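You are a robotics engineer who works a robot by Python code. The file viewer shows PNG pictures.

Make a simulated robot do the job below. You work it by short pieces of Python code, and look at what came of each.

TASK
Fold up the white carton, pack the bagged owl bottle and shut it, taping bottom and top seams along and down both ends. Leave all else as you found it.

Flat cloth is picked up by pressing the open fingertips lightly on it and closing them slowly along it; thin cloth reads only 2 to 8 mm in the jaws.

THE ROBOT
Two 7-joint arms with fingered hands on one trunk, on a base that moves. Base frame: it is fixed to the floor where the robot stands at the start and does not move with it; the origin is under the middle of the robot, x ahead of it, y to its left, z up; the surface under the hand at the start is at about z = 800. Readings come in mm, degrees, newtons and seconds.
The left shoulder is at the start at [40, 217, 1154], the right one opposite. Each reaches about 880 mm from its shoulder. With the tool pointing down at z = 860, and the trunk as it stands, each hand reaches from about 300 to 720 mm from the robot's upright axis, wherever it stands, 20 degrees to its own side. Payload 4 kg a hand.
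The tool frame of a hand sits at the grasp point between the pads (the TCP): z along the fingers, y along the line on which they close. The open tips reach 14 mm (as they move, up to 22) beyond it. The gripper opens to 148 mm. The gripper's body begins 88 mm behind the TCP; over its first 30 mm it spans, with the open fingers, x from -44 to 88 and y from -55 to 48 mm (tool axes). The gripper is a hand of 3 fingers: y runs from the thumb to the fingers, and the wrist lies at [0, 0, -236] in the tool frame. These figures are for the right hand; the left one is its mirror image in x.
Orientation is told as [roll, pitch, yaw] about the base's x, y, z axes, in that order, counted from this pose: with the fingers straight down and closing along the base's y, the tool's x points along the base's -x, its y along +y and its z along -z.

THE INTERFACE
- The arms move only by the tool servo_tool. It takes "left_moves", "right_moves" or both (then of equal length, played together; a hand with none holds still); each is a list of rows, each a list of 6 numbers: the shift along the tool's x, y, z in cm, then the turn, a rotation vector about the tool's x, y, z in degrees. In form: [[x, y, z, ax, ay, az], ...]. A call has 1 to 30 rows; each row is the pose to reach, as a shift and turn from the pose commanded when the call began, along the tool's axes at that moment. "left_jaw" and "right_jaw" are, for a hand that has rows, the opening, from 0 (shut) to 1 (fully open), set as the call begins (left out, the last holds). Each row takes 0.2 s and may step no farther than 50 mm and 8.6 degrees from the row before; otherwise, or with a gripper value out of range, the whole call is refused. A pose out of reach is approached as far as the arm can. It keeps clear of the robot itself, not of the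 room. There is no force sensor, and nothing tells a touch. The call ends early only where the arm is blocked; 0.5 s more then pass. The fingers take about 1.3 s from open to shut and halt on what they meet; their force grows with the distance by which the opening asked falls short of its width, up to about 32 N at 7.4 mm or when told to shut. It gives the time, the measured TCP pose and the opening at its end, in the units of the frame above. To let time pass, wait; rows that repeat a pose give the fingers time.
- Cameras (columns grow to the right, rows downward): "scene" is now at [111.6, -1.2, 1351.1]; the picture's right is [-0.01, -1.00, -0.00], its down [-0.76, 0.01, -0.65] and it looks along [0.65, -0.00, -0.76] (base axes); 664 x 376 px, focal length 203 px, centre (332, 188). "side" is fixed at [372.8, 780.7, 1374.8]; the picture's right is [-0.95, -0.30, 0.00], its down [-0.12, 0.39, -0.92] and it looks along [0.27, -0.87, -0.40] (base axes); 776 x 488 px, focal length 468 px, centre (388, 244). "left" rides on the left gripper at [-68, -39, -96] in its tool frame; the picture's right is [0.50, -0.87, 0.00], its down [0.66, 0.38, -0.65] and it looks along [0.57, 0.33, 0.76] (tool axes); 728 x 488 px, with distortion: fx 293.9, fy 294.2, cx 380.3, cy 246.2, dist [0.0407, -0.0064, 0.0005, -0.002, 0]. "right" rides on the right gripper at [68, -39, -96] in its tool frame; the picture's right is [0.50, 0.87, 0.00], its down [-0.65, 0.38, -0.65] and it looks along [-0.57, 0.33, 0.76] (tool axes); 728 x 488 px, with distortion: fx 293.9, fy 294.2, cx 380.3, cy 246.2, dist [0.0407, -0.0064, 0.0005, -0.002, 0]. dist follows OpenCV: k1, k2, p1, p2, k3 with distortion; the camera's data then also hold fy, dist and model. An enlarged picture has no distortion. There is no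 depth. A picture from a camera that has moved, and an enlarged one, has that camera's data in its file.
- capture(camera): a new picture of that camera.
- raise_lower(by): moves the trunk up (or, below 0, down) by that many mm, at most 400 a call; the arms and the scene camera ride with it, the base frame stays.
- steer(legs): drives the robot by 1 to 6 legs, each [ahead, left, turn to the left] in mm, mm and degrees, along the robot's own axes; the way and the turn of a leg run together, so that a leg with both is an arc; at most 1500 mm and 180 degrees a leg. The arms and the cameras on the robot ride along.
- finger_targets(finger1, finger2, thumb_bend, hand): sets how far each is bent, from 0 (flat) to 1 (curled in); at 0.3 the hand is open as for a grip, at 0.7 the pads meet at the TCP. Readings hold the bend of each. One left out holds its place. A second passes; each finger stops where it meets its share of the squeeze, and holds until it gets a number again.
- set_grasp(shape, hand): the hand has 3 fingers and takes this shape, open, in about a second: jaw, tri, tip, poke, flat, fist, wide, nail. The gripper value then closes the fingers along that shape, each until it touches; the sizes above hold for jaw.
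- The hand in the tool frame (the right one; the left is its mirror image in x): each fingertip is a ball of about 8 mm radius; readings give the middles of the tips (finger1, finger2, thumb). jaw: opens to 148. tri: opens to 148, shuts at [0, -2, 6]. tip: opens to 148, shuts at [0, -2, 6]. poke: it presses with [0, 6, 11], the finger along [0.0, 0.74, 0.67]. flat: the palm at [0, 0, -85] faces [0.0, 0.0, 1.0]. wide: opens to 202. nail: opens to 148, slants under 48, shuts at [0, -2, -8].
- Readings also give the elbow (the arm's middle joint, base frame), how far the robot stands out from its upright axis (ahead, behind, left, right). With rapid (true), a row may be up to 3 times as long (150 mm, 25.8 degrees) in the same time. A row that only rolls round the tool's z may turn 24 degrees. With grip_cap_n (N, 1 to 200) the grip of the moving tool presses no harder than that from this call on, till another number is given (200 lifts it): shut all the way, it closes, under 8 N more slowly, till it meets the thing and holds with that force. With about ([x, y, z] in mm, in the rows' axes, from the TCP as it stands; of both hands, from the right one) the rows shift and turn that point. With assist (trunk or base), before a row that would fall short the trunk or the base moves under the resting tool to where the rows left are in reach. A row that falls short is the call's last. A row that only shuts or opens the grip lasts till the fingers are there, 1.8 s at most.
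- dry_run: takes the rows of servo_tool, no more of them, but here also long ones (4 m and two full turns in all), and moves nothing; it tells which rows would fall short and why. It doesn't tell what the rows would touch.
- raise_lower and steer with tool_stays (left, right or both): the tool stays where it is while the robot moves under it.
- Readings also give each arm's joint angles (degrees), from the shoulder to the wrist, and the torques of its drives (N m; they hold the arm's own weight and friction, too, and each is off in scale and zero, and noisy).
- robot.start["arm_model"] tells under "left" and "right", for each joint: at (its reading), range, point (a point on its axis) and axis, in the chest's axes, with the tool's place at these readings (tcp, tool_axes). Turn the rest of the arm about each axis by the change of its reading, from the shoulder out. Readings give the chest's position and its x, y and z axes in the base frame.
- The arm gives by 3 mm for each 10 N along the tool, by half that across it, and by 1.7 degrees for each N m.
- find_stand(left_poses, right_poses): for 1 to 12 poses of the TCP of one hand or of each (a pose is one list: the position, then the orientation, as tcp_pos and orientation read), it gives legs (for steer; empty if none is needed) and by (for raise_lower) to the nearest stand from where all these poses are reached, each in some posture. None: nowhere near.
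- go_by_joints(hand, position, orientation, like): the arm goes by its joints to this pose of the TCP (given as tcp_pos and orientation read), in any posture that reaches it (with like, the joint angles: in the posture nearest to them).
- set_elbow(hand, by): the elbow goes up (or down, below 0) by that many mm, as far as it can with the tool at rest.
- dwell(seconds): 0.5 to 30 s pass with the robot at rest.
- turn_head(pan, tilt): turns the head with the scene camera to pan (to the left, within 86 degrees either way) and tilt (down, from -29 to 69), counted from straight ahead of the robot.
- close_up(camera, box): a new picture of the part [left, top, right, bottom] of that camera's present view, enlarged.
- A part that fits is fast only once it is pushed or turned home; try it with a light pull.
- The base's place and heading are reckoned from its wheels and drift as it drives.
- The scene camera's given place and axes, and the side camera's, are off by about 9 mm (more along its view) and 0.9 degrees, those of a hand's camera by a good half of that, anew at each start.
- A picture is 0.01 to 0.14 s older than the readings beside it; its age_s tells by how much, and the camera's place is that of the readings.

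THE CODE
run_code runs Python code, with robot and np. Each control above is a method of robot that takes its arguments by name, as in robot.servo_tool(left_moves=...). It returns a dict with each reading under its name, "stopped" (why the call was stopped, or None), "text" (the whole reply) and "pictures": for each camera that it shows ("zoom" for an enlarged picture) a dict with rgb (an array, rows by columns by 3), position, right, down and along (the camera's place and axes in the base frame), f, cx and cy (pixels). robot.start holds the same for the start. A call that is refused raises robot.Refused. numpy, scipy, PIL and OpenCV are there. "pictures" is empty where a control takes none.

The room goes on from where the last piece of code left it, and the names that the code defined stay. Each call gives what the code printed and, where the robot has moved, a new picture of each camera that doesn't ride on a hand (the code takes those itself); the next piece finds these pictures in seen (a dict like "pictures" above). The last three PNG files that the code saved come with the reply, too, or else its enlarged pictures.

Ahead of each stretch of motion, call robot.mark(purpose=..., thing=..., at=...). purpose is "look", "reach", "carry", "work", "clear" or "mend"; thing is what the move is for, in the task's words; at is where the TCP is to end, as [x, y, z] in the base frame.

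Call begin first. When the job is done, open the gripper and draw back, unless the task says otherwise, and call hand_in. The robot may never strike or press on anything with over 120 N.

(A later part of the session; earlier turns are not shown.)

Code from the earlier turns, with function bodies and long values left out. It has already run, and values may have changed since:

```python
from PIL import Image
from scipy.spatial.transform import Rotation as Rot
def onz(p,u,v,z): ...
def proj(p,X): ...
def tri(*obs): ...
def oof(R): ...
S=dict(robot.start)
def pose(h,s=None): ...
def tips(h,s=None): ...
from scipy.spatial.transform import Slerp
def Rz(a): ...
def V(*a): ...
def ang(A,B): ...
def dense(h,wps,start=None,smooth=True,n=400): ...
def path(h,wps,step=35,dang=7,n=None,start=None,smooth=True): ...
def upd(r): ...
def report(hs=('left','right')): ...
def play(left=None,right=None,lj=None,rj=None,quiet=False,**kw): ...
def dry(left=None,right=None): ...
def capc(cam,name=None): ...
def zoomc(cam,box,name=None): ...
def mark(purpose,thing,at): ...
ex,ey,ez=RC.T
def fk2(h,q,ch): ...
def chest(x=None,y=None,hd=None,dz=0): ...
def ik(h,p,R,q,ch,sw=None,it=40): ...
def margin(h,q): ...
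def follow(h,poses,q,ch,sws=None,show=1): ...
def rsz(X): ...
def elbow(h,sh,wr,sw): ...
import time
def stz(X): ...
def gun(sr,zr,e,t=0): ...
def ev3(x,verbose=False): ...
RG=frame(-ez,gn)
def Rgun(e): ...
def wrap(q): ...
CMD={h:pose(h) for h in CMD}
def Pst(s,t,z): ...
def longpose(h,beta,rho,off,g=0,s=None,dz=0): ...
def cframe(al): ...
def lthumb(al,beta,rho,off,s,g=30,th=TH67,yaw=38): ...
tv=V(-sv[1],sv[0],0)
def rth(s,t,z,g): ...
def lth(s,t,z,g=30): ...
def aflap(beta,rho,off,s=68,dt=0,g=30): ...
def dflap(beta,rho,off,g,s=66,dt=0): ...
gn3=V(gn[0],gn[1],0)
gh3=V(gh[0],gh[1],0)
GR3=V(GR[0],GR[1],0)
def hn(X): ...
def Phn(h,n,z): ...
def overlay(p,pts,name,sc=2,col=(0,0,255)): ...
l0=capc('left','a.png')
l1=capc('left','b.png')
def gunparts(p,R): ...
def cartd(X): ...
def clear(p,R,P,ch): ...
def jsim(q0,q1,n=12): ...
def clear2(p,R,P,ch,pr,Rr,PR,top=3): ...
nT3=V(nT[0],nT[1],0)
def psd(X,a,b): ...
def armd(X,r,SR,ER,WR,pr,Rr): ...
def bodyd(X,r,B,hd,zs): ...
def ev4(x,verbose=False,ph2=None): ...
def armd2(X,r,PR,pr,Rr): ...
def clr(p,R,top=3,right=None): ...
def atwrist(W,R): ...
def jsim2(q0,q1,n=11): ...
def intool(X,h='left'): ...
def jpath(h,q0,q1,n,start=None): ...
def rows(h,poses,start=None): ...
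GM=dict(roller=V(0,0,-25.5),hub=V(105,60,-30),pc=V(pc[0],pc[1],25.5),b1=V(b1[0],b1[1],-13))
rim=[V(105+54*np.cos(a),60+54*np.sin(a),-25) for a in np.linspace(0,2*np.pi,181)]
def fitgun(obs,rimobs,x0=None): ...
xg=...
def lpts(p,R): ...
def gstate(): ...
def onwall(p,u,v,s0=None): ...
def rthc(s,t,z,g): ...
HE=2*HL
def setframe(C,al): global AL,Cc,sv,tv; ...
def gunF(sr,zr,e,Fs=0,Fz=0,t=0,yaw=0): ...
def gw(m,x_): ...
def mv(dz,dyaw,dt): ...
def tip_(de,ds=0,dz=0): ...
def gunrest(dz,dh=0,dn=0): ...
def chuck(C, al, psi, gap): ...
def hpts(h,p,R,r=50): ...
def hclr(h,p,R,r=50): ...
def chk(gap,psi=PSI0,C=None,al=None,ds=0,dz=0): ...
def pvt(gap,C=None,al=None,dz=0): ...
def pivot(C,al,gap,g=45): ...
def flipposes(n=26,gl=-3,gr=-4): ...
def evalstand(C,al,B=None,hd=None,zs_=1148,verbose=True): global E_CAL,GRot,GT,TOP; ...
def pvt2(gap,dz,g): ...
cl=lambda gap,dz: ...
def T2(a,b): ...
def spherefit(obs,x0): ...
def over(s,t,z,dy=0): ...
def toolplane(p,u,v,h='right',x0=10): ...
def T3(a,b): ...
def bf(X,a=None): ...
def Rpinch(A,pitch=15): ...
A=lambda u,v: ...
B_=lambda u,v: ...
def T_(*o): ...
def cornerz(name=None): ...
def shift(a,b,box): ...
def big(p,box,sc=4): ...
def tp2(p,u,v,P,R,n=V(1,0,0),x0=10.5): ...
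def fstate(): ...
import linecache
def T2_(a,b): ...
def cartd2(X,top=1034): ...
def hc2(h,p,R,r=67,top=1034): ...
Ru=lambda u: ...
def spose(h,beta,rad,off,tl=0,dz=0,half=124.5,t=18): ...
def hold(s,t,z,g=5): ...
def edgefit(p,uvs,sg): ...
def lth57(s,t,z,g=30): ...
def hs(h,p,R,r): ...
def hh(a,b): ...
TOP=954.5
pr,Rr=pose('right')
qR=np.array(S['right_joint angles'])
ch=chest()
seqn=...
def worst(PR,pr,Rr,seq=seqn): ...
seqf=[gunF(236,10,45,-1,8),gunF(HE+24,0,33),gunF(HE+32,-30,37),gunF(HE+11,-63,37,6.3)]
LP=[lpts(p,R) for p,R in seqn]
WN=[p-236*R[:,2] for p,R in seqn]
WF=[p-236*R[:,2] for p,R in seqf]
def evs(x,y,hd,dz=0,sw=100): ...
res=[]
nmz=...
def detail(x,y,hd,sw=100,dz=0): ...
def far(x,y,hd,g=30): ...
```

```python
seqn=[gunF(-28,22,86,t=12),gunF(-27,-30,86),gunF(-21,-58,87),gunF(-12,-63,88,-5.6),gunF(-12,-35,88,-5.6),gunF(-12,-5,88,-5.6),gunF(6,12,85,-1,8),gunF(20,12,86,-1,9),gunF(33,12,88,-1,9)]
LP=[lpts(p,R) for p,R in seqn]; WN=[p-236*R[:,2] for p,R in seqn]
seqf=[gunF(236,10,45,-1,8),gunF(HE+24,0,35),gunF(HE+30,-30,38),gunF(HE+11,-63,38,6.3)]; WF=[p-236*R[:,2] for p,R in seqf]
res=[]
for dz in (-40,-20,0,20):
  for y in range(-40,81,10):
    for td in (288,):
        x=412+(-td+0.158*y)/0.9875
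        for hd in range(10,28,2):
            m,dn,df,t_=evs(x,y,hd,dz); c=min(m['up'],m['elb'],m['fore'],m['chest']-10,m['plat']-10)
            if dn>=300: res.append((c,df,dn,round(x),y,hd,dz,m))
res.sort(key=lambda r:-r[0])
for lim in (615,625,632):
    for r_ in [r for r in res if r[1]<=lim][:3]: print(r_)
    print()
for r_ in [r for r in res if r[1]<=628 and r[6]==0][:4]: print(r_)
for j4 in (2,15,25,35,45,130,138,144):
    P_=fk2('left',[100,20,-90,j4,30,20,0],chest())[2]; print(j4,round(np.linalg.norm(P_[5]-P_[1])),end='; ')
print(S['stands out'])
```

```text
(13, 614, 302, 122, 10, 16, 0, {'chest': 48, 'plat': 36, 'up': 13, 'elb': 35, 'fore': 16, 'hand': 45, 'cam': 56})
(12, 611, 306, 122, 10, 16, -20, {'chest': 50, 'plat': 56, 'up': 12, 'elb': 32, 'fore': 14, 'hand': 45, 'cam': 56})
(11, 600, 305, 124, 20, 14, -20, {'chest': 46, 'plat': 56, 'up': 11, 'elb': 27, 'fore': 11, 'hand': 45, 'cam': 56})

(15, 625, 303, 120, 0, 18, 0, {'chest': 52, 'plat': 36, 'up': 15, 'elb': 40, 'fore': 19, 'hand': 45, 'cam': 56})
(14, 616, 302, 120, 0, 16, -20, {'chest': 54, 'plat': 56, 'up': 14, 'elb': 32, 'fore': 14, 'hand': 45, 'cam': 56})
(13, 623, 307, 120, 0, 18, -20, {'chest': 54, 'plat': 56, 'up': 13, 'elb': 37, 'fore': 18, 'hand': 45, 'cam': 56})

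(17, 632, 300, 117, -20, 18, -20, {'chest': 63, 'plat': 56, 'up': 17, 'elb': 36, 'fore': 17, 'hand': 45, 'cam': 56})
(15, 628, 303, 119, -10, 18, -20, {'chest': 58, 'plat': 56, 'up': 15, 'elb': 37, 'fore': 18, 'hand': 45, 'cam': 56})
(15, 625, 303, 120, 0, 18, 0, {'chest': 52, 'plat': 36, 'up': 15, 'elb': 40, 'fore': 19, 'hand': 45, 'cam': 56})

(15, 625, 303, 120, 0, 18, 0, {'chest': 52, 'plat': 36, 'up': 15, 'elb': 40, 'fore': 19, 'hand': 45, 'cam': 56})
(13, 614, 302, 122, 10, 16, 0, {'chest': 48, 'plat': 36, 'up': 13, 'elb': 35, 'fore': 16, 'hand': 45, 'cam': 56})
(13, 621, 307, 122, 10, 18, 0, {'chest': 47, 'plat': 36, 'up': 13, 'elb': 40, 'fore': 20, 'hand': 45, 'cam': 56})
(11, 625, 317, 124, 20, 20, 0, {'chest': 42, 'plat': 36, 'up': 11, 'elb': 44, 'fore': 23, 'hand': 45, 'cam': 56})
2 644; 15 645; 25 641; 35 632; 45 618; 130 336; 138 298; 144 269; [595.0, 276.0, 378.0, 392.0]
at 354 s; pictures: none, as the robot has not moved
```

```python
print(evs(113,8,17),evs(115,10,17))
def gunW(m): return Phn(0,0,828)+RG@m
za=zoomc('scene',[215,130,295,205]); zb=zoomc('side',[95,375,275,488])
mp=[GM['roller'],GM['hub'],GM['pc'],GM['b1']]
print(GM,[np.round(hn(gunW(m))) for m in mp])
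overlay(za,[gunW(m) for m in mp]+[gunW(m) for m in rim[::10]],'a.png'); overlay(zb,[gunW(m) for m in mp]+[gunW(m) for m in rim[::10]],'b.png')
ch=chest(); qL=np.array(S['left_joint angles']); pl0,Rl0=CMD['left']
off=lth57(-25,150,1045,28)
wl=[(pl0+V(0,0,14)+8*tv,Rl0),lth57(-25,85,1015,40),off]
L=path('left',wl,step=30); o=follow('left',L,qL,ch,show=3); qa=o[-1][0]
HRs=hs('right',*pose('right'),50); print([hh(hs('left',p,R,57),HRs)[0] for p,R in L])
preG=(Phn(227,35,925),RG); qb=ik('left',*preG,[102,44,-107,78,131,-100,138],ch)[0]
for u in np.linspace(0,1,9):
    q=qa+(qb-qa)*u; p,R,P,_=fk2('left',q,ch); print(round(u,2),np.round(p),np.round(R[:,2],2),hclr('left',p,R,57),hh(hs('left',p,R,57),HRs)[0])
```

```text
({'chest': 57, 'plat': 36, 'up': 12, 'elb': 30, 'fore': 13, 'hand': 45, 'cam': 56}, 310, 627, 297) ({'chest': 54, 'plat': 36, 'up': 12, 'elb': 32, 'fore': 14, 'hand': 45, 'cam': 56}, 310, 624, 295)
{'roller': array([  0. ,   0. , -25.5]), 'hub': array([105.,  60., -30.]), 'pc': array([179.6,  15.8,  25.5]), 'b1': array([295.5,  33.9, -13. ])} [array([  0.,   0., 854.]), array([105.,  60., 858.]), array([180.,  16., 802.]), array([296.,  34., 841.])]
0 True [72, 20, -83, 129, 65, -88, -98] m 15 sw 76 elb [438, 416, 1043] wr [419, 141, 1091]
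3 True [85, 22, -81, 137, 85, -96, -87] m 7 sw 82 elb [447, 431, 1126] wr [390, 161, 1165]
6 True [99, 25, -80, 140, 108, -96, -85] m 4 sw 88 elb [434, 450, 1207] wr [371, 179, 1227]
7 True [100, 26, -80, 140, 110, -96, -85] m 4 sw 89 elb [431, 453, 1214] wr [369, 181, 1232]
[14, 14, 18, 27, 43, 63, 79, 85]
0.0 [ 448.  103. 1024.] [ 0.3 -0.3 -0.9] [('plat', 23), ('cart', 98), ('chest', 112)] 85
0.12 [ 487.  127. 1013.] [ 0.3 -0.2 -0.9] [('plat', 67), ('cart', 84), ('chest', 156)] 85
0.25 [ 522.  157. 1001.] [ 0.3 -0.2 -0.9] [('cart', 69), ('plat', 111), ('table', 165)] 74
0.38 [554. 193. 988.] [ 0.2 -0.1 -1. ] [('cart', 53), ('plat', 140), ('table', 159)] 63
0.5 [581. 235. 975.] [ 0.2 -0.1 -1. ] [('cart', 88), ('knob', 142), ('table', 149)] 102
0.62 [603. 283. 961.] [ 0.1 -0.  -1. ] [('cart', 91), ('knob', 121), ('table', 135)] 114
0.75 [619. 334. 948.] [ 0.1 -0.  -1. ] [('knob', 105), ('table', 125), ('cart', 142)] 156
0.88 [627. 389. 936.] [ 0. -0. -1.] [('knob', 115), ('table', 116), ('cart', 174)] 179
1.0 [629. 447. 925.] [ 0. -0. -1.] [('table', 107), ('knob', 118), ('cart', 243)] 263
at 354 s; pictures: a.png, b.png
```

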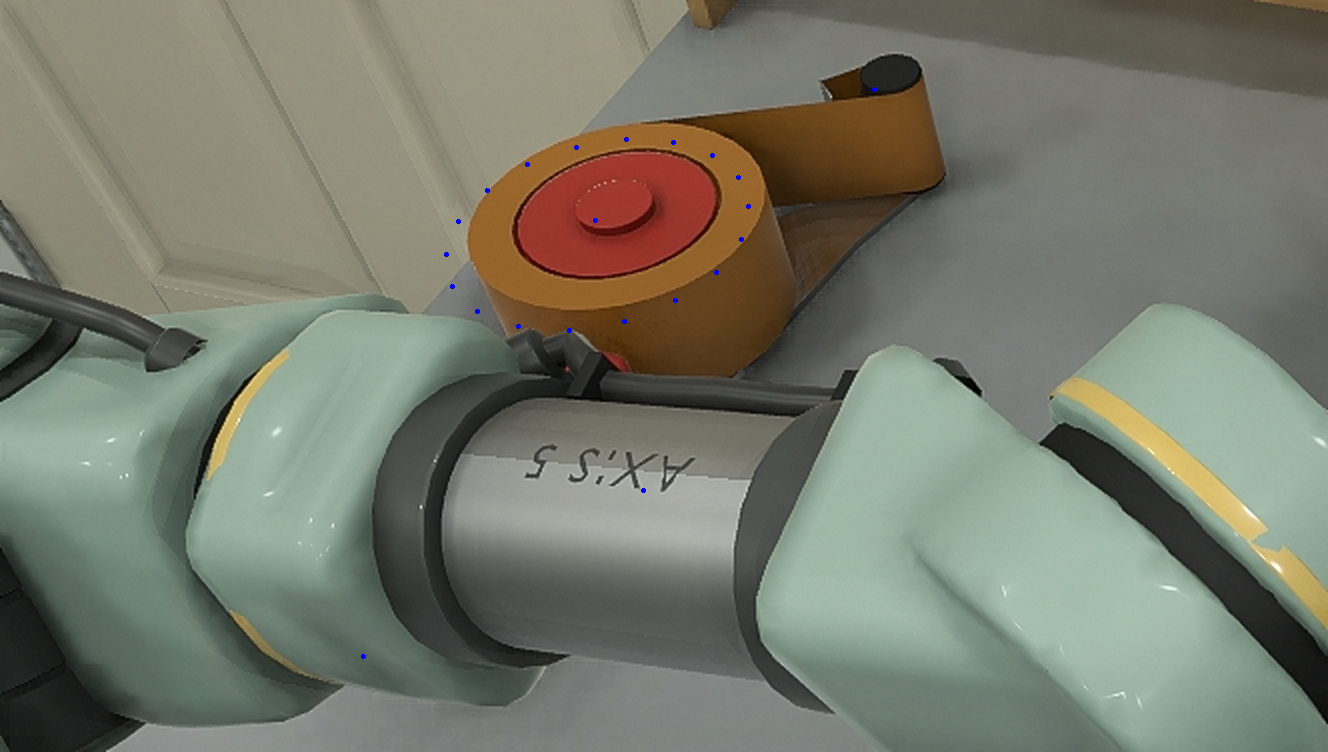

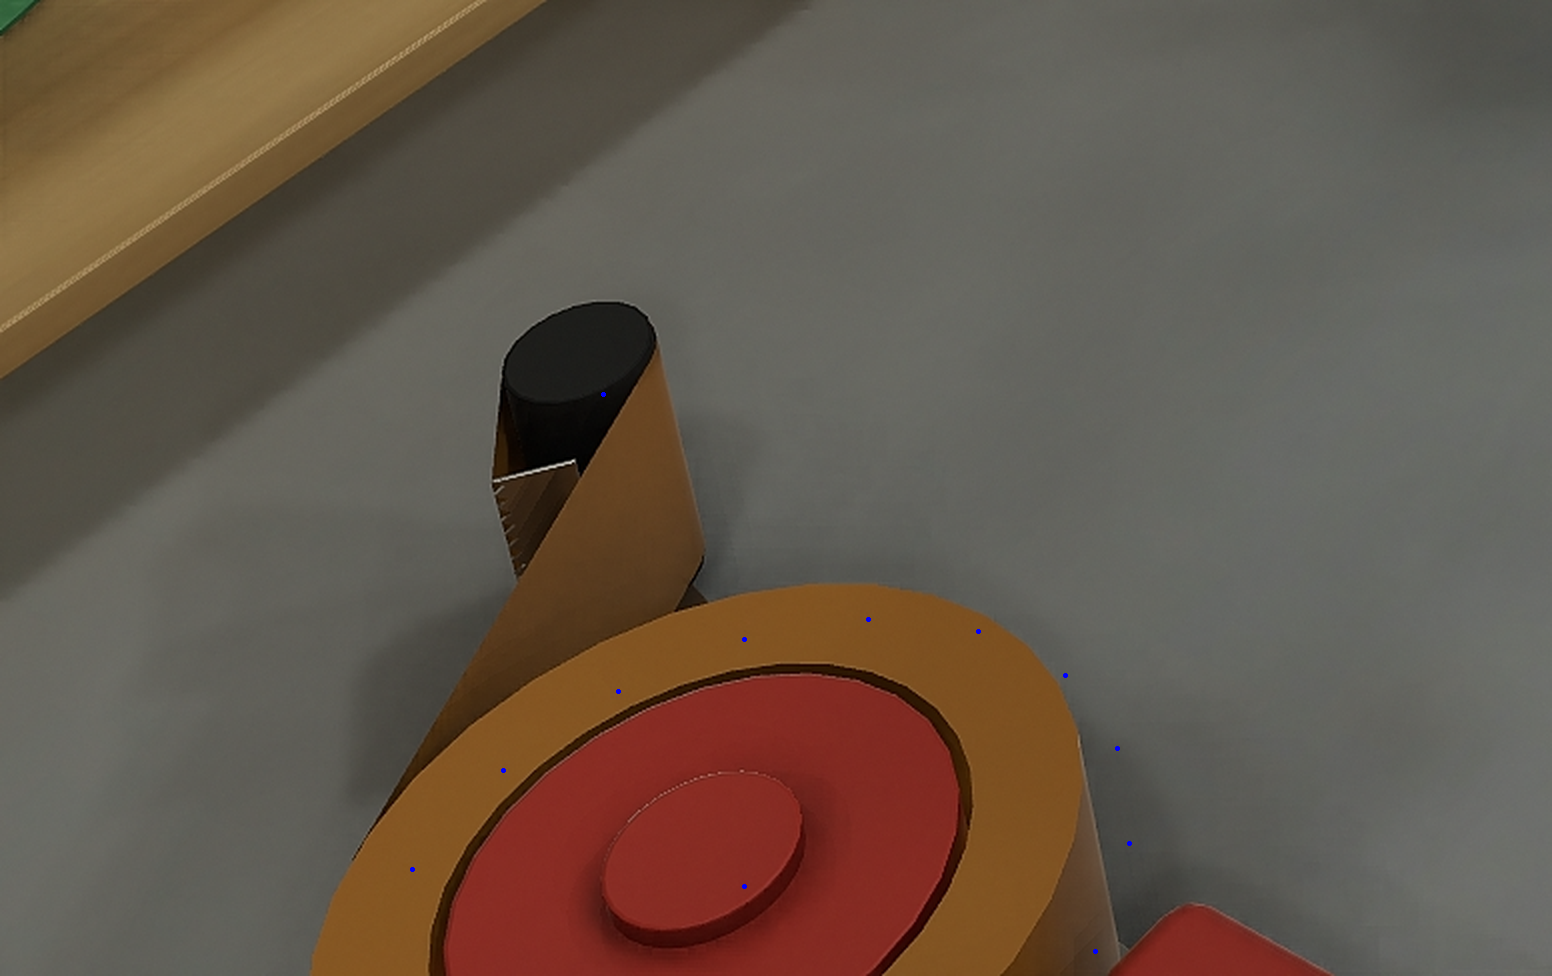

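```python
Xr,e1=tri((za,891/2-.5,73/2-.5),(zb,580/2-.5,352/2-.5)); Xh,e2=tri((za,615/2-.5,203/2-.5),(zb,703/2-.5,852/2-.5))
print(hn(Xr),e1,hn(Xh),e2)
print(hn(onz(za,891/2-.5,73/2-.5,853.5)),hn(onz(zb,580/2-.5,352/2-.5,853.5)),hn(onz(za,615/2-.5,203/2-.5,858)),hn(onz(zb,703/2-.5,852/2-.5,858)))
print(GR3,gh3,gn3)
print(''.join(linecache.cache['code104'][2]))
```

```text
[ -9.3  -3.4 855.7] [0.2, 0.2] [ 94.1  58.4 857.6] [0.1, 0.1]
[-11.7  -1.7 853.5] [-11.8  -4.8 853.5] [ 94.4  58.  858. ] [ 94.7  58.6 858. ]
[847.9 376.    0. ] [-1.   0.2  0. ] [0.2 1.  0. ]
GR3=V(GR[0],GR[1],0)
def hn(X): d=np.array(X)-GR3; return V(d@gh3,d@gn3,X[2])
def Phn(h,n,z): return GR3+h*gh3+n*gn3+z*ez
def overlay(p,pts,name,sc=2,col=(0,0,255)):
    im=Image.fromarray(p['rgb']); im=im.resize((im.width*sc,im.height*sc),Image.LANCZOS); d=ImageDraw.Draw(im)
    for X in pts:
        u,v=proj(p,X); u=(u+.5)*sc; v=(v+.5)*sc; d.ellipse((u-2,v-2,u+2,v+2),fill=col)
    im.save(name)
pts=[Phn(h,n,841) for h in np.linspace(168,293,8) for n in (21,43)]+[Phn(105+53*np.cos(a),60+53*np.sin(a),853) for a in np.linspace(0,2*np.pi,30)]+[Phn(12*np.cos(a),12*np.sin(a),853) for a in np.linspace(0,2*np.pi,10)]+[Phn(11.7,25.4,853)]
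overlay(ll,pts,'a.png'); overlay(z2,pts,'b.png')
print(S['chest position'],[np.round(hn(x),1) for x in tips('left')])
at 354 s; pictures: none, as the robot has not moved
```

```python
GR3_0=GR3.copy(); GR3=GR3_0-10.7*gh3-1.2*gn3
off=lth57(-8,135,1028,34)
wl=[(pl0+V(0,0,12)+10*tv,Rl0),lth57(-20,85,1003,42),off]
L=path('left',wl,step=30); o=follow('left',L,qL,ch,show=9); qa=o[-1][0]
print([hh(hs('left',p,R,57),HRs)[0] for p,R in L])
preG=(Phn(227,35,925),RG); qb=ik('left',*preG,[102,44,-107,78,131,-100,138],ch)[0]
cl=[]
for u in np.linspace(0,1,17):
    q=qa+(qb-qa)*u; p,R,P,_=fk2('left',q,ch); cl.append((hclr('left',p,R,57)[0][1],hh(hs('left',p,R,57),HRs)[0]))
print(cl)
Rr_=path('right',[(CMD['right'][0]+V(0,0,-3),CMD['right'][1])],n=3)
d=dry(left=L,right=Rr_)
if 'every row is in reach' in d['text'] and min(min(c) for c in cl[1:])>25:
    mark('reach','tape gun',Phn(227,28,830))
    play(left=L,right=Rr_,quiet=True)
    r_=robot.go_by_joints(hand='left',position=[float(x) for x in preG[0]],orientation=[float(x) for x in oof(RG)],like=[float(x) for x in qb]); upd(r_); print(r_['stopped'])
    CMD['left']=preG; report()
    print([np.round(stz(x),1) for x in tips('right')])
    ll=capc('left'); z2=zoomc('scene',[215,110,315,210]); zS=zoomc('side',[300,220,500,380],'c.png')
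    pts=[Phn(h,n,841) for h in np.linspace(168,293,8) for n in (21,43)]+[Phn(105+53*np.cos(a),60+53*np.sin(a),853) for a in np.linspace(0,2*np.pi,30)]+[Phn(12*np.cos(a),12*np.sin(a),853) for a in np.linspace(0,2*np.pi,10)]+[Phn(179.6,15.8,802.5)]
    overlay(ll,pts,'a.png'); overlay(z2,pts,'b.png')
```

```text
0 True [72, 20, -83, 129, 65, -88, -98] m 15 sw 76 elb [437, 417, 1042] wr [417, 142, 1090]
6 True [92, 29, -80, 141, 98, -95, -88] m 3 sw 85 elb [428, 469, 1166] wr [379, 196, 1197]
[15, 15, 20, 30, 45, 58, 63]
[(41, 63), (63, 62), (59, 82), (61, 82), (48, 72), (40, 72), (38, 60), (58, 78), (97, 113), (94, 125), (96, 121), (92, 135), (86, 156), (93, 159), (105, 179), (106, 215), (107, 258)]
every row is in reach
left fingertips at the last pose, as now bent (base frame): [[491.0, 152.0, 980.0], [422.0, 81.0, 980.0], [507.0, 68.0, 1027.0]]
right fingertips at the last pose, as now bent (base frame): [[600.0, 22.0, 957.0], [661.0, 82.0, 957.0], [681.0, -1.0, 957.0]]
None
left tcp [639.8 445.  925. ] err [-0.   0.9  0. ] rot err [-0.  -0.1  0.2] gap 98.0 J [101, 42, -108, 76, 130, -98, 136] elbow [ 373.  533. 1200.]
right tcp [646.1  36.8 969.4] err [-0.5  2.2  5.9] rot err [-0.1 -0.5 -0.5] gap 84.4 J [104, 21, -103, 87, -108, 100, 85] elbow [ 521. -214. 1233.]
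[array([ 24.4,  42.1, 963.6]), array([110. ,  38.7, 963.7]), array([ 65.3, -34.8, 964.1])]
at 363 s; pictures: scene, side, c.png, a.png, b.png
```

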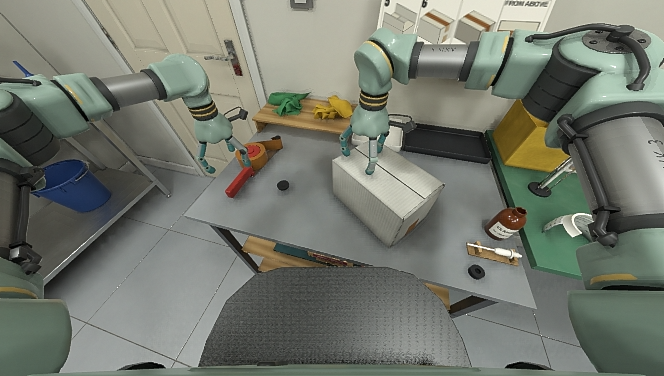

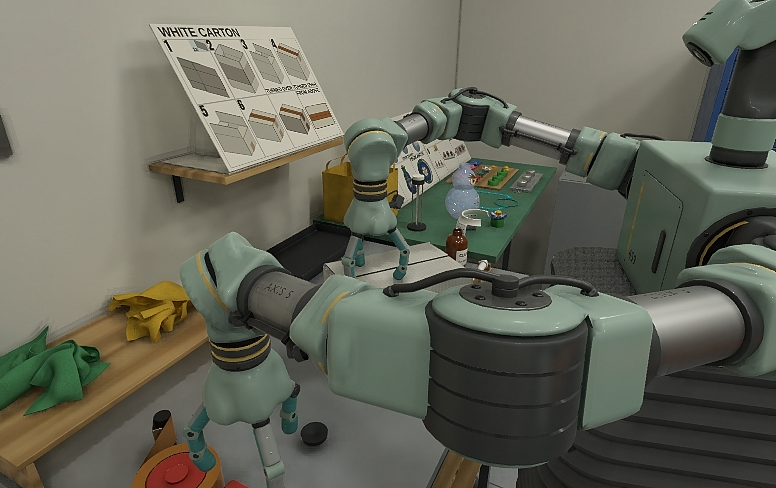

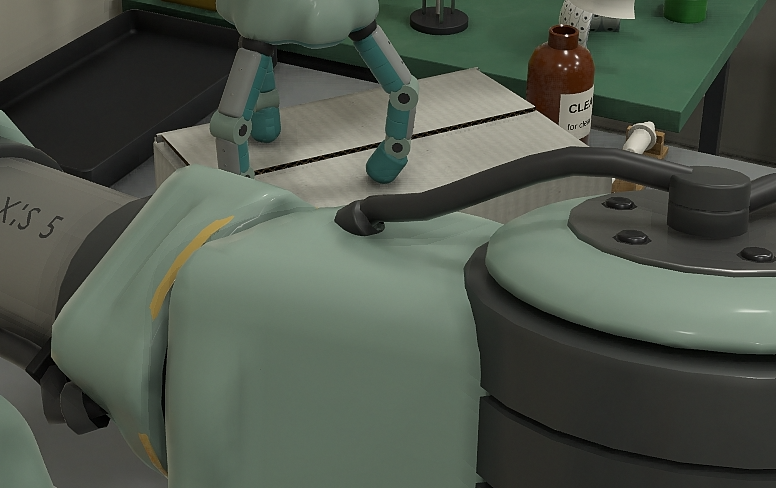

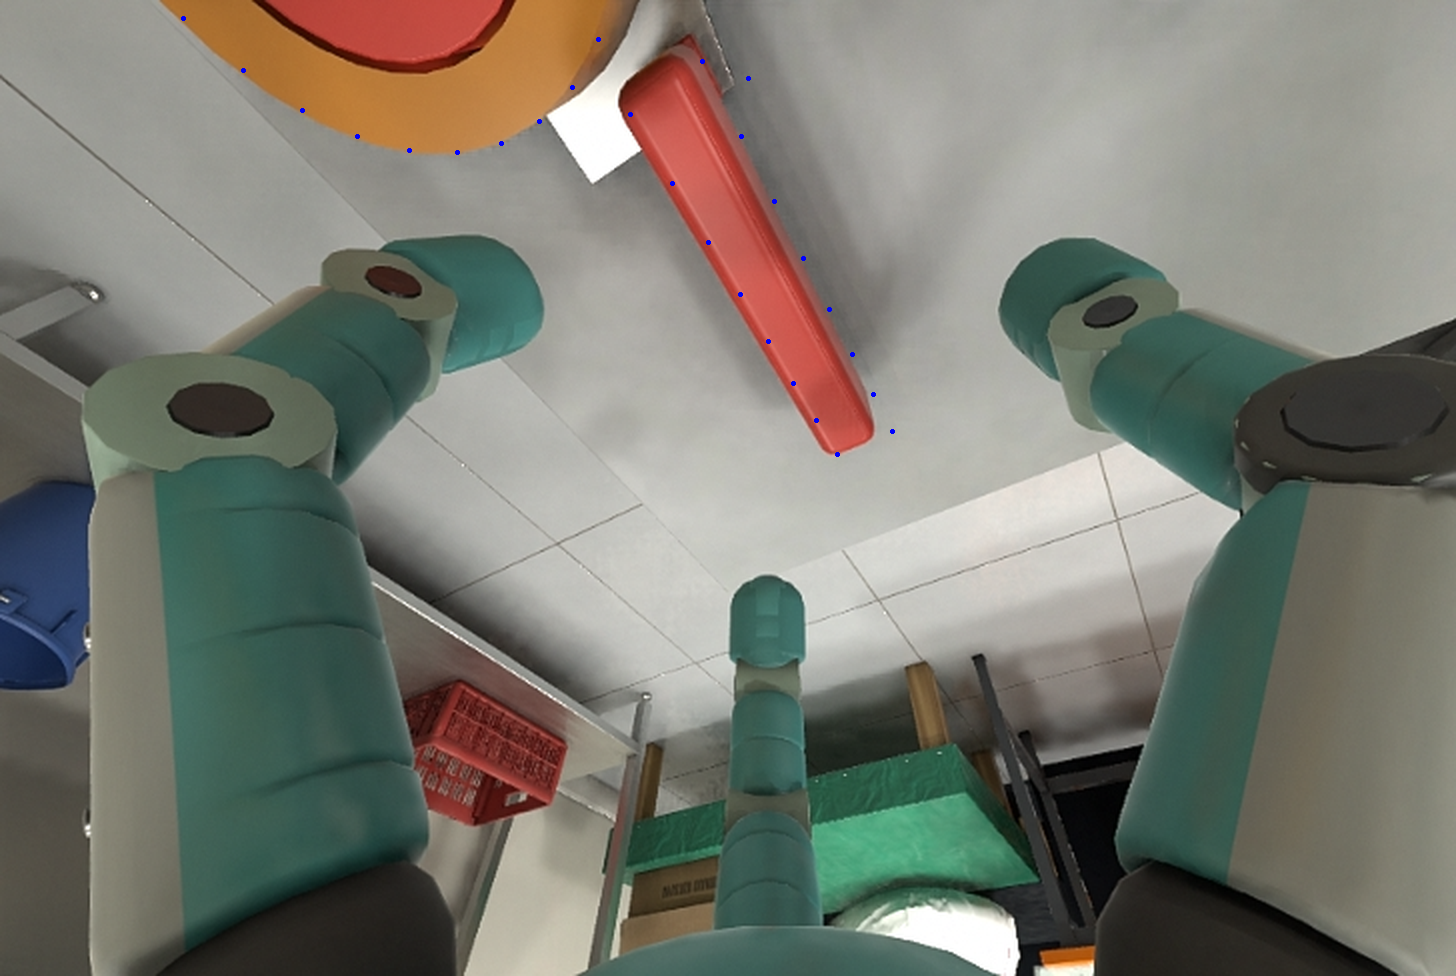

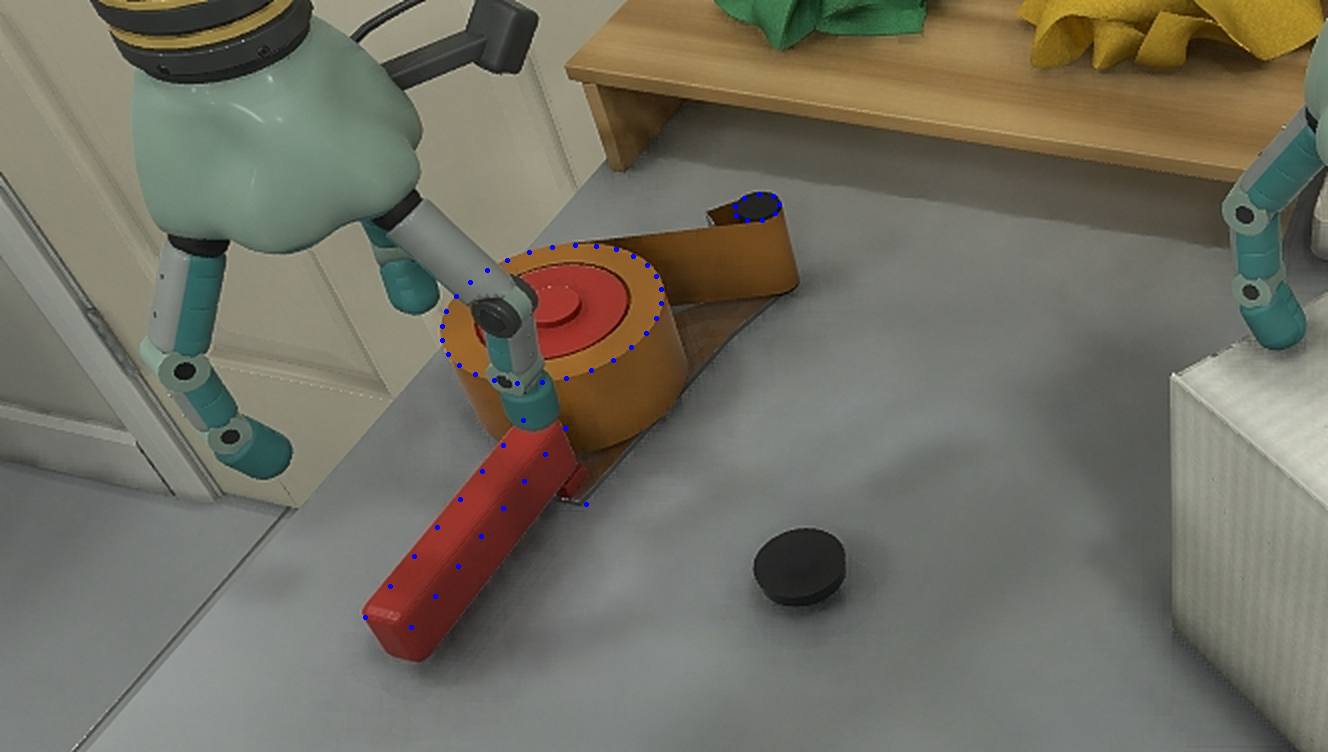

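```python
print('pc',hn(onz(ll,734/2-.5,83/2-.5,802.5)),GM['pc'])
print('edges',[np.round(hn(onz(ll,u/2-.5,v/2-.5,z_)),1) for u,v,z_ in [(620,103,838),(824,445,838),(700,85,838),(873,425,838),(833,454,840),(868,443,840)]])
Image.fromarray(l0['rgb']).resize((1456,976)).save('a.png')
```

```text
pc [178.4  20.1 802.5] [179.6  15.8  25.5]
edges [array([164.8,  44.6, 838. ]), array([288.3,  46.2, 838. ]), array([171.7,  24.6, 838. ]), array([289. ,  26.5, 838. ]), array([292.4,  44.6, 840. ]), array([294.3,  31. , 840. ])]
at 363 s; pictures: a.png
```

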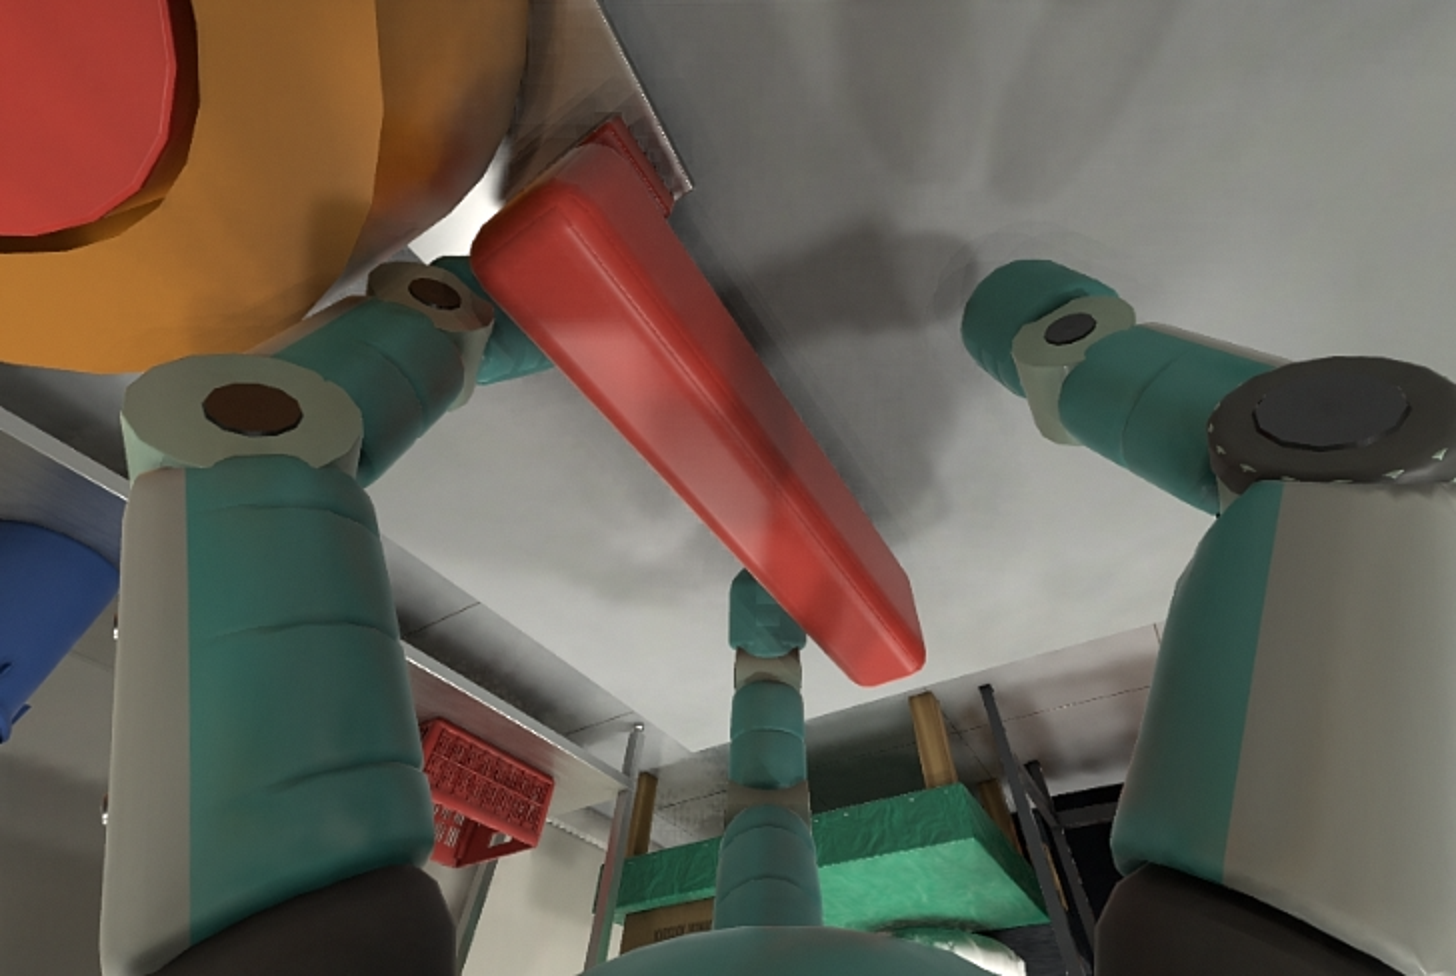

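```python
GR3=GR3+3.3*gn3-1*gh3
L=path('left',[(Phn(227,35,880),RG),(Phn(227,33.5,842),RG),(Phn(227,28,830),RG)],step=24); print(len(L))
play(left=L,lj=.568)
print([np.round(hn(x),1) for x in tips('left')])
l0b=capc('left','a.png'); print('pc',proj(l0b,Phn(179.6,15.8,802.5)))
Sg0=dict(S)
r_=robot.finger_targets(thumb_bend=0.85,hand='left'); upd(r_)
print(S['left_bend'],[np.round(hn(x),1) for x in tips('left')]); report(['left'])
l1b=capc('left','b.png'); Image.fromarray(l1['rgb']).save('c.png')
```

```text
6
left tcp [639.3 440.6 829.2] err [-0.9  0.3 -0.8] rot err [-0.  -0.1  0.1] gap 83.2 J [90, 41, -107, 75, 120, -88, 132] elbow [ 380.  532. 1145.]
[array([184.8,  53.8, 823.9]), array([270.3,  52.6, 823.2]), array([227.8, -21. , 823.3])]
pc [349.8  81.9]
[0.45, 0.44, 0.75] [array([182.3,  61.3, 824.7]), array([270.6,  63.5, 824.9]), array([227.5,  30.9, 829.6])]
left tcp [640.2 440.8 830.1] err [-0.   0.5  0.1] rot err [ 0.1 -0.2 -0.2] gap 38.9 J [90, 41, -107, 75, 120, -88, 132] elbow [ 382.  531. 1143.]
at 366 s; pictures: scene, side, a.png, b.png, c.png
```

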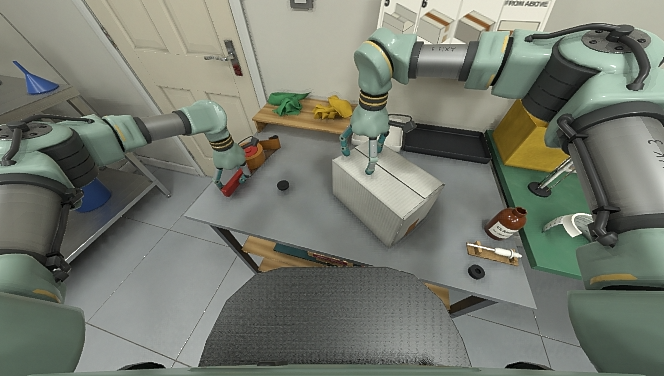

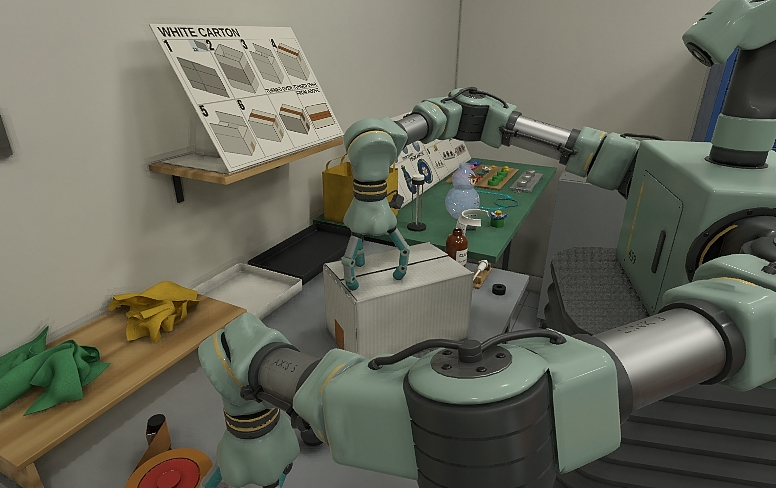

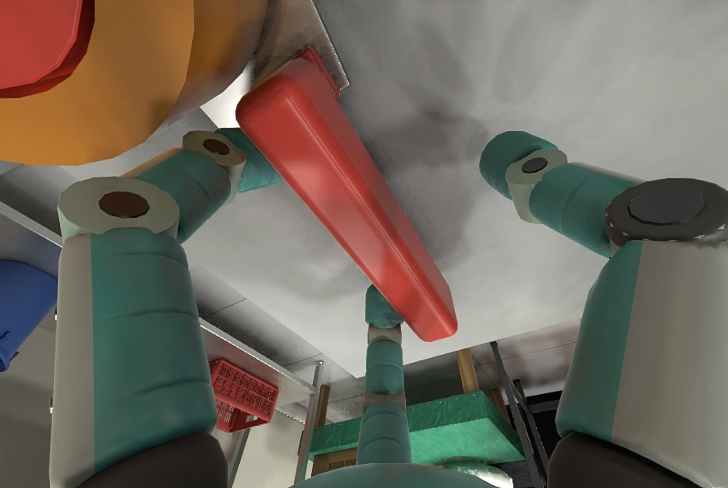

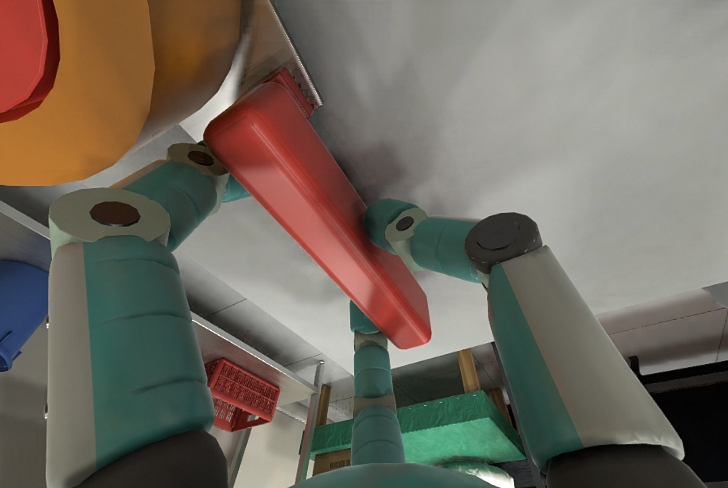

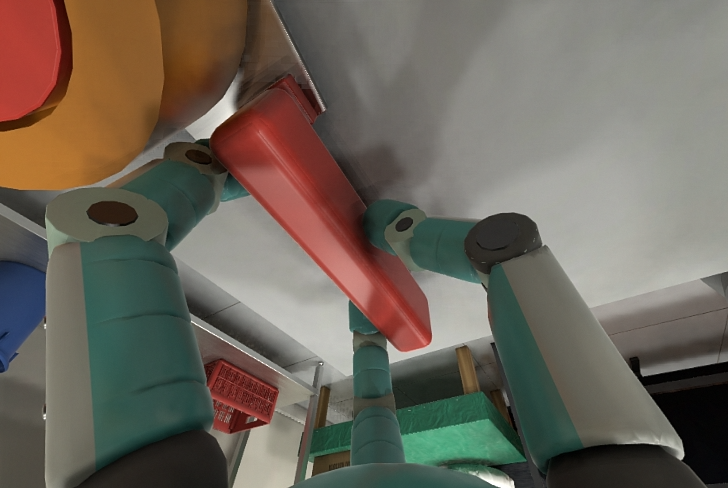

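```python
mark('carry','tape gun',gunF(-21,-58,87)[0])
L=path('left',[(Phn(227,28,870),RG),(Phn(236,35,935),RG),(Phn(250,40,985),RG)],step=28); print(len(L))
play(left=L)
print(S['left_bend'],[np.round(intool(x),1) for x in tips('left')])
pR_before=pose('right'); rr0=capc('right')
r_=robot.steer(legs=[[0,-54,10]],tool_stays='right'); upd(r_)
print(r_['stopped'],S['robot x, y, heading'],S['chest position']); report()
print([np.round(stz(x),1) for x in tips('right')])
rr=capc('right','rr.png'); l2=capc('left','a.png'); zT=zoomc('scene',[360,120,510,260],'zT.png')
print(shift(rr0,rr,(280,220,350,300)),shift(rr0,rr,(400,20,480,110)))
```

```text
8
left tcp [618.4 455.4 983.1] err [-1.  -0.4 -1.9] rot err [-0.2  0.4  0. ] gap 39.9 J [108, 45, -108, 80, 137, -106, 140] elbow [ 352.  545. 1228.]
[0.44, 0.45, 0.73] [array([-44.3,  34. ,   6.3]), array([43.9, 34.3,  6.3]), array([-0.1,  2.1,  1.5])]
None [112.8, 6.5, 17.0] [116.6, 10.1, 1150.1]
left tcp [553.6 488.2 984.3] err [-65.8  32.4  -0.7] rot err [-0.  -0.2 10.2] gap 39.9 J [108, 46, -108, 81, 136, -105, 140] elbow [ 272.  533. 1230.]
right tcp [647.2  38.3 969.3] err [0.6 3.7 5.8] rot err [-0.  -0.1  0.1] gap 83.2 J [105, 28, -102, 94, -109, 101, 95] elbow [ 568. -236. 1230.]
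[array([ 26.2,  39.4, 963.2]), array([112.8,  41. , 963.1]), array([ 68.1, -33.3, 962.9])]
(-2, -2, 0.95) (-1, -2, 0.98)
at 372 s; pictures: scene, side, rr.png, a.png, zT.png
```

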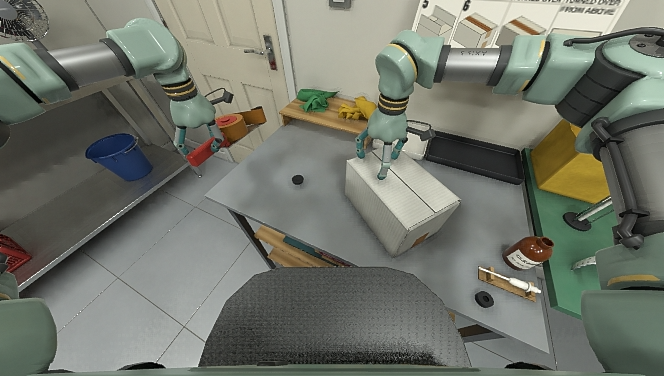

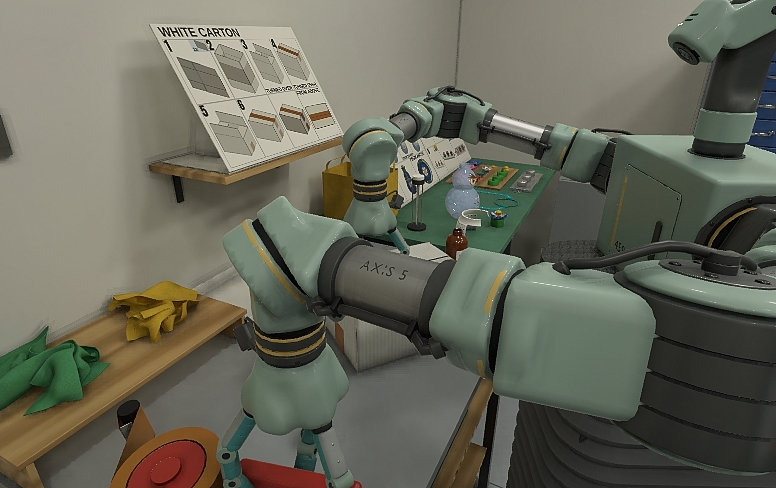

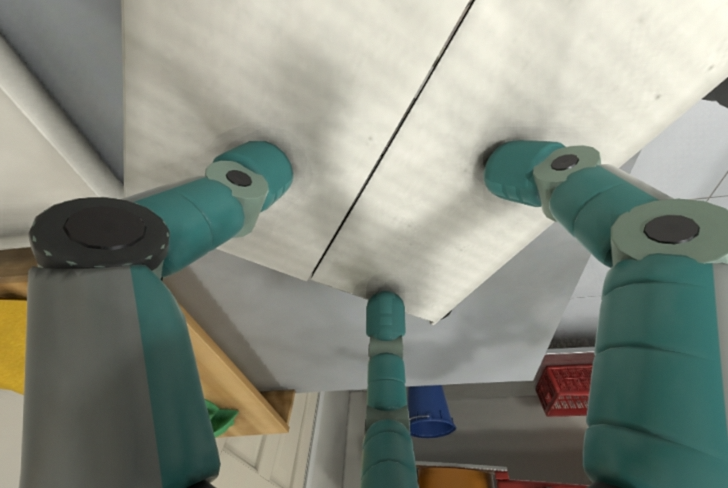

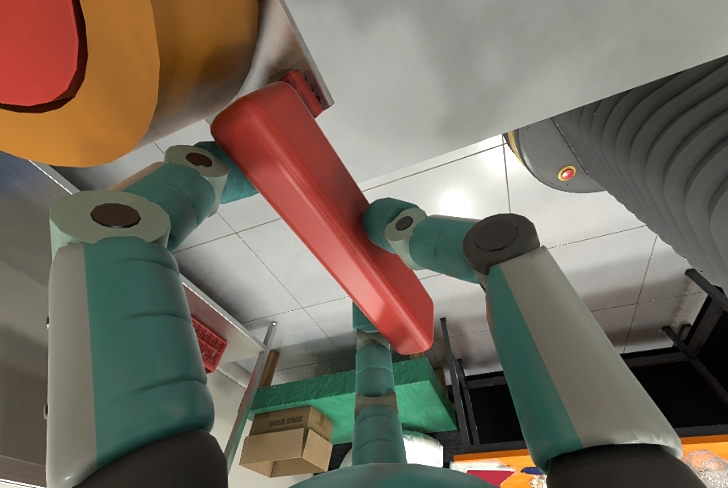

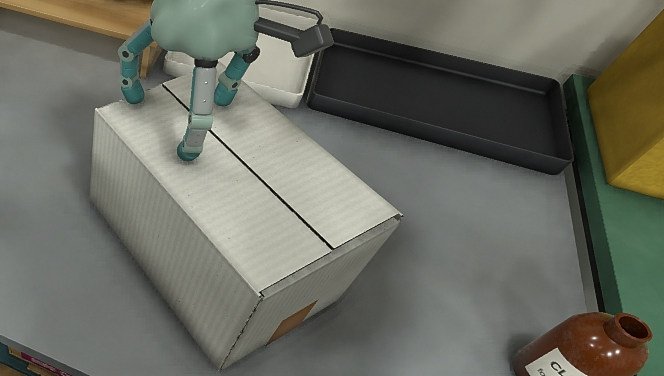

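```python
CMD['left']=pose('left')
print('seam rr',[np.round(stz(onz(rr,u,v,955)),1) for u,v in [(470,5),(313,276)]],'zT',[np.round(stz(onz(zT,u,v,955)),1) for u,v in [(164,84),(333,248)]])
print('corners',[np.round(stz(onz(p_,u,v,z_)),1) for p_,u,v,z_ in [(zT,262,297,951),(zT,403,216,951),(zT,95,110,952),(zT,220,370,802),(zT,336,301,802),(zT,90,200,802)]])
ch=chest(); qL=np.array(S['left_joint angles'])
GT=xg[:3].copy(); GRot=Rot.from_rotvec(xg[3:],degrees=True).as_matrix(); E_CAL=87.6
w1=gunF(70,50,82,t=135); w2=gunF(12,46,85,t=62); w3=gunF(-27,22,86,t=14)
q1,ok,P=ik('left',*w1,[101,30,-85,125,35,-70,30],ch,sw=95); print(ok,np.round(q1))
PA=jpath('left',qL,q1,10)
for p,R in PA: print(np.round(p),np.round(p+R@GT),clr(p,R))
for w_ in (w1,w2,w3): print(np.round(w_[0]),clr(*w_,4))
follow('left',[w1,w2,w3,gunF(-27,-30,86),gunF(-12,-63,88,-5.6)],q1,ch);
```

```text
seam rr [array([ -4.6,   0.4, 955. ]), array([117.4,   0.7, 955. ])] zT [array([122.3,  -1.7, 955. ]), array([-119.3,    0.3,  955. ])]
corners [array([-124.3,   81.5,  951. ]), array([-123.8,  -83.1,  951. ]), array([125.7,  84.1, 952. ]), array([-125.2,   81.7,  802. ]), array([-126.2,  -78.6,  802. ]), array([123.6,  83.8, 802. ])]
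True [111.  38. -89. 146.  34. -48.  27.]
[564. 481. 987.] [784. 436. 977.] [('table', 128), ('wall', 189), ('cart', 303)]
[590. 459. 998.] [ 787.  350. 1005.] [('table', 153), ('wall', 170), ('cart', 248)]
[ 620.  424. 1020.] [ 762.  249. 1030.] [('hand', 155), ('cart', 163), ('wall', 176)]
[ 644.  376. 1050.] [ 711.  161. 1042.] [('hand', 52), ('cart', 88), ('fore', 144)]
[ 655.  316. 1087.] [ 646.   96. 1041.] [('hand', -37), ('cart', 56), ('cam', 76)]
[ 648.  248. 1127.] [ 580.   58. 1028.] [('hand', -43), ('fore', 22), ('cart', 44)]
[ 618.  176. 1167.] [ 527.   42. 1011.] [('hand', -33), ('fore', 10), ('cart', 28)]
[ 565.  108. 1201.] [494.  38. 999.] [('hand', 17), ('cart', 28), ('fore', 37)]
[ 515.   67. 1220.] [482.  36. 999.] [('cart', 33), ('hand', 58), ('plat', 65)]
[ 492.   52. 1226.] [ 479.   34. 1002.] [('cart', 35), ('plat', 46), ('hand', 79)]
[ 487.   51. 1229.] [('cart', 38), ('plat', 44), ('hand', 84), ('fore', 100)]
[ 490.  -50. 1225.] [('cart', 10), ('up', 53), ('plat', 69), ('fore', 71)]
[ 494. -114. 1202.] [('cart', 7), ('up', 25), ('elb', 43), ('fore', 48)]
0 True [111, 38, -89, 146, 34, -48, 27] m -2 sw 95 elb [302, 504, 1259] wr [331, 227, 1245]
1 True [112, 17, -88, 141, 37, -68, 37] m 3 sw 102 elb [384, 397, 1284] wr [334, 125, 1242]
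2 True [109, 4, -90, 136, 35, -77, 40] m 8 sw 104 elb [420, 323, 1271] wr [337, 61, 1219]
3 True [101, 1, -95, 134, 27, -79, 40] m 10 sw 102 elb [438, 310, 1220] wr [347, 51, 1167]
4 True [103, 0, -103, 134, 22, -81, 33] m 10 sw 108 elb [437, 305, 1227] wr [350, 54, 1141]
at 372 s; pictures: none, as the robot has not moved
```

```python
from scipy.optimize import minimize
pl0,Rl0=CMD['left']; w3=gunF(-27,24,86,t=16); SLs=fk2('left',qL,ch)[2][1]
PRr=fk2('right',np.array(S['right_joint angles']),ch)[2]; prr_,Rrr_=pose('right'); RT_=(PRr,prr_,Rrr_)
sl_=Slerp([0,1],Rot.from_matrix([Rl0,w3[1]])); print(ang(Rl0,w3[1]))
def mk(x):
    W=[]
    for i in range(3):
        a=x[5*i:5*i+5]; W.append((a[:3]*10,Rz(a[4])@sl_([np.clip(a[3]/50,0,1)]).as_matrix()[0]))
    return W+[w3]
def cost(x,show=False):
    W=mk(x); Pd,Rd=dense('left',W,n=22); Rm=Rd.as_matrix(); c=0; mc=1e9; dm=1e9
    for i,(p,R) in enumerate(zip(Pd,Rm)):
        cl_=dict(clr(p,R,9,RT_)); D=np.linalg.norm(p-236*R[:,2]-SLs); dm=min(dm,D)
        ca=cl_.pop('cart'); m=min(cl_.values()); mc=min(mc,m)
        c+=max(0,24-m)**2+max(0,(18 if i<19 else 5)-ca)**2+max(0,312-D)**2+max(0,D-610)**2
    ln=np.maximum(np.linalg.norm(np.diff(Pd,axis=0),axis=1),np.degrees((Rd[:-1].inv()*Rd[1:]).magnitude())*5).sum()
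    if show: print('len',ln,'minclr',mc,'Dmin',dm)
    return c+ln*.3+.02*np.sum(np.diff(Pd,2,axis=0)**2)
x0=np.array([56,36,108,20,0, 55,17,118,36,0, 52,1,122,45,-3.])
t0_=time.time(); s_=minimize(cost,x0,method='Powell',options=dict(maxfev=1500,xtol=.3)); print(time.time()-t0_,np.round(s_.x,1),s_.fun); cost(s_.x,True)
W=mk(s_.x); L=path('left',W,step=40,dang=7.5); print(len(L))
o=follow('left',L,qL,ch,show=2); print([clr(p,R)[0] for p,R in L])
d=dry(left=L)
```

```text
149.33170417499954
36.900996923446655 [ 51.5  29.7 112.5  19.4  -0.8  49.8   5.6 122.2  38.7  -2.2  50.3  -2.9
 123.3  44.6  -3.1] 260.47608554175173
len 748.9287099510586 minclr 24 Dmin 306.4370215634668
22
0 True [109, 44, -109, 78, 140, -106, 141] m 24 sw 102 elb [278, 530, 1232] wr [554, 487, 1227]
2 True [113, 42, -111, 76, 155, -110, 152] m 9 sw 103 elb [280, 522, 1255] wr [557, 483, 1260]
4 True [117, 41, -114, 77, 168, -111, 164] m -4 sw 105 elb [278, 516, 1273] wr [554, 475, 1285]
6 True [120, 42, -114, 80, 178, -106, 174] m -14 sw 105 elb [270, 516, 1285] wr [544, 462, 1300]
8 True [122, 43, -113, 86, 182, -95, 183] m -18 sw 104 elb [260, 520, 1290] wr [527, 442, 1307]
10 True [123, 44, -112, 95, 183, -79, 190] m -19 sw 103 elb [250, 523, 1294] wr [505, 410, 1308]
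12 True [125, 45, -111, 106, 181, -57, 195] m -23 sw 104 elb [245, 523, 1302] wr [476, 365, 1305]
14 True [127, 42, -110, 117, 179, -31, 199] m -27 sw 106 elb [252, 511, 1316] wr [444, 308, 1297]
16 True [127, 34, -108, 127, 178, -1, 199] m -27 sw 111 elb [282, 479, 1335] wr [413, 237, 1283]
18 True [125, 22, -103, 132, 176, 33, 198] m -26 sw 116 elb [334, 415, 1348] wr [382, 153, 1264]
20 True [123, 6, -101, 136, 169, 67, 197] m -25 sw 120 elb [382, 326, 1346] wr [343, 76, 1228]
21 True [123, 3, -101, 136, 167, 73, 197] m -25 sw 121 elb [388, 307, 1345] wr [336, 63, 1220]
[('table', 119), ('table', 127), ('table', 135), ('table', 141), ('table', 148), ('table', 153), ('table', 157), ('table', 158), ('table', 159), ('plat', 158), ('plat', 141), ('hand', 133), ('hand', 106), ('hand', 81), ('hand', 61), ('hand', 37), ('hand', 24), ('cart', 20), ('cart', 16), ('cart', 4), ('cart', 1), ('cart', 8)]
left hand would fall short: row 5, 6, 7, 8, 9, 10, 11, 12, 13, 14, 15, 16, 17, 18, 19, 20, 21, 22 (row 5: joint 5, 7 at its end (1 is at the shoulder); short by 6.0 mm and 1.0 degrees; another posture of the arm reaches the last pose; with assist the robot looks for a place from which the rows are in reach)
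left fingertips at the last pose, as now bent (base frame): [[462.0, -143.0, 1163.0], [475.0, -140.0, 1250.0], [490.0, -117.0, 1203.0]]
at 372 s; pictures: scene, side
```

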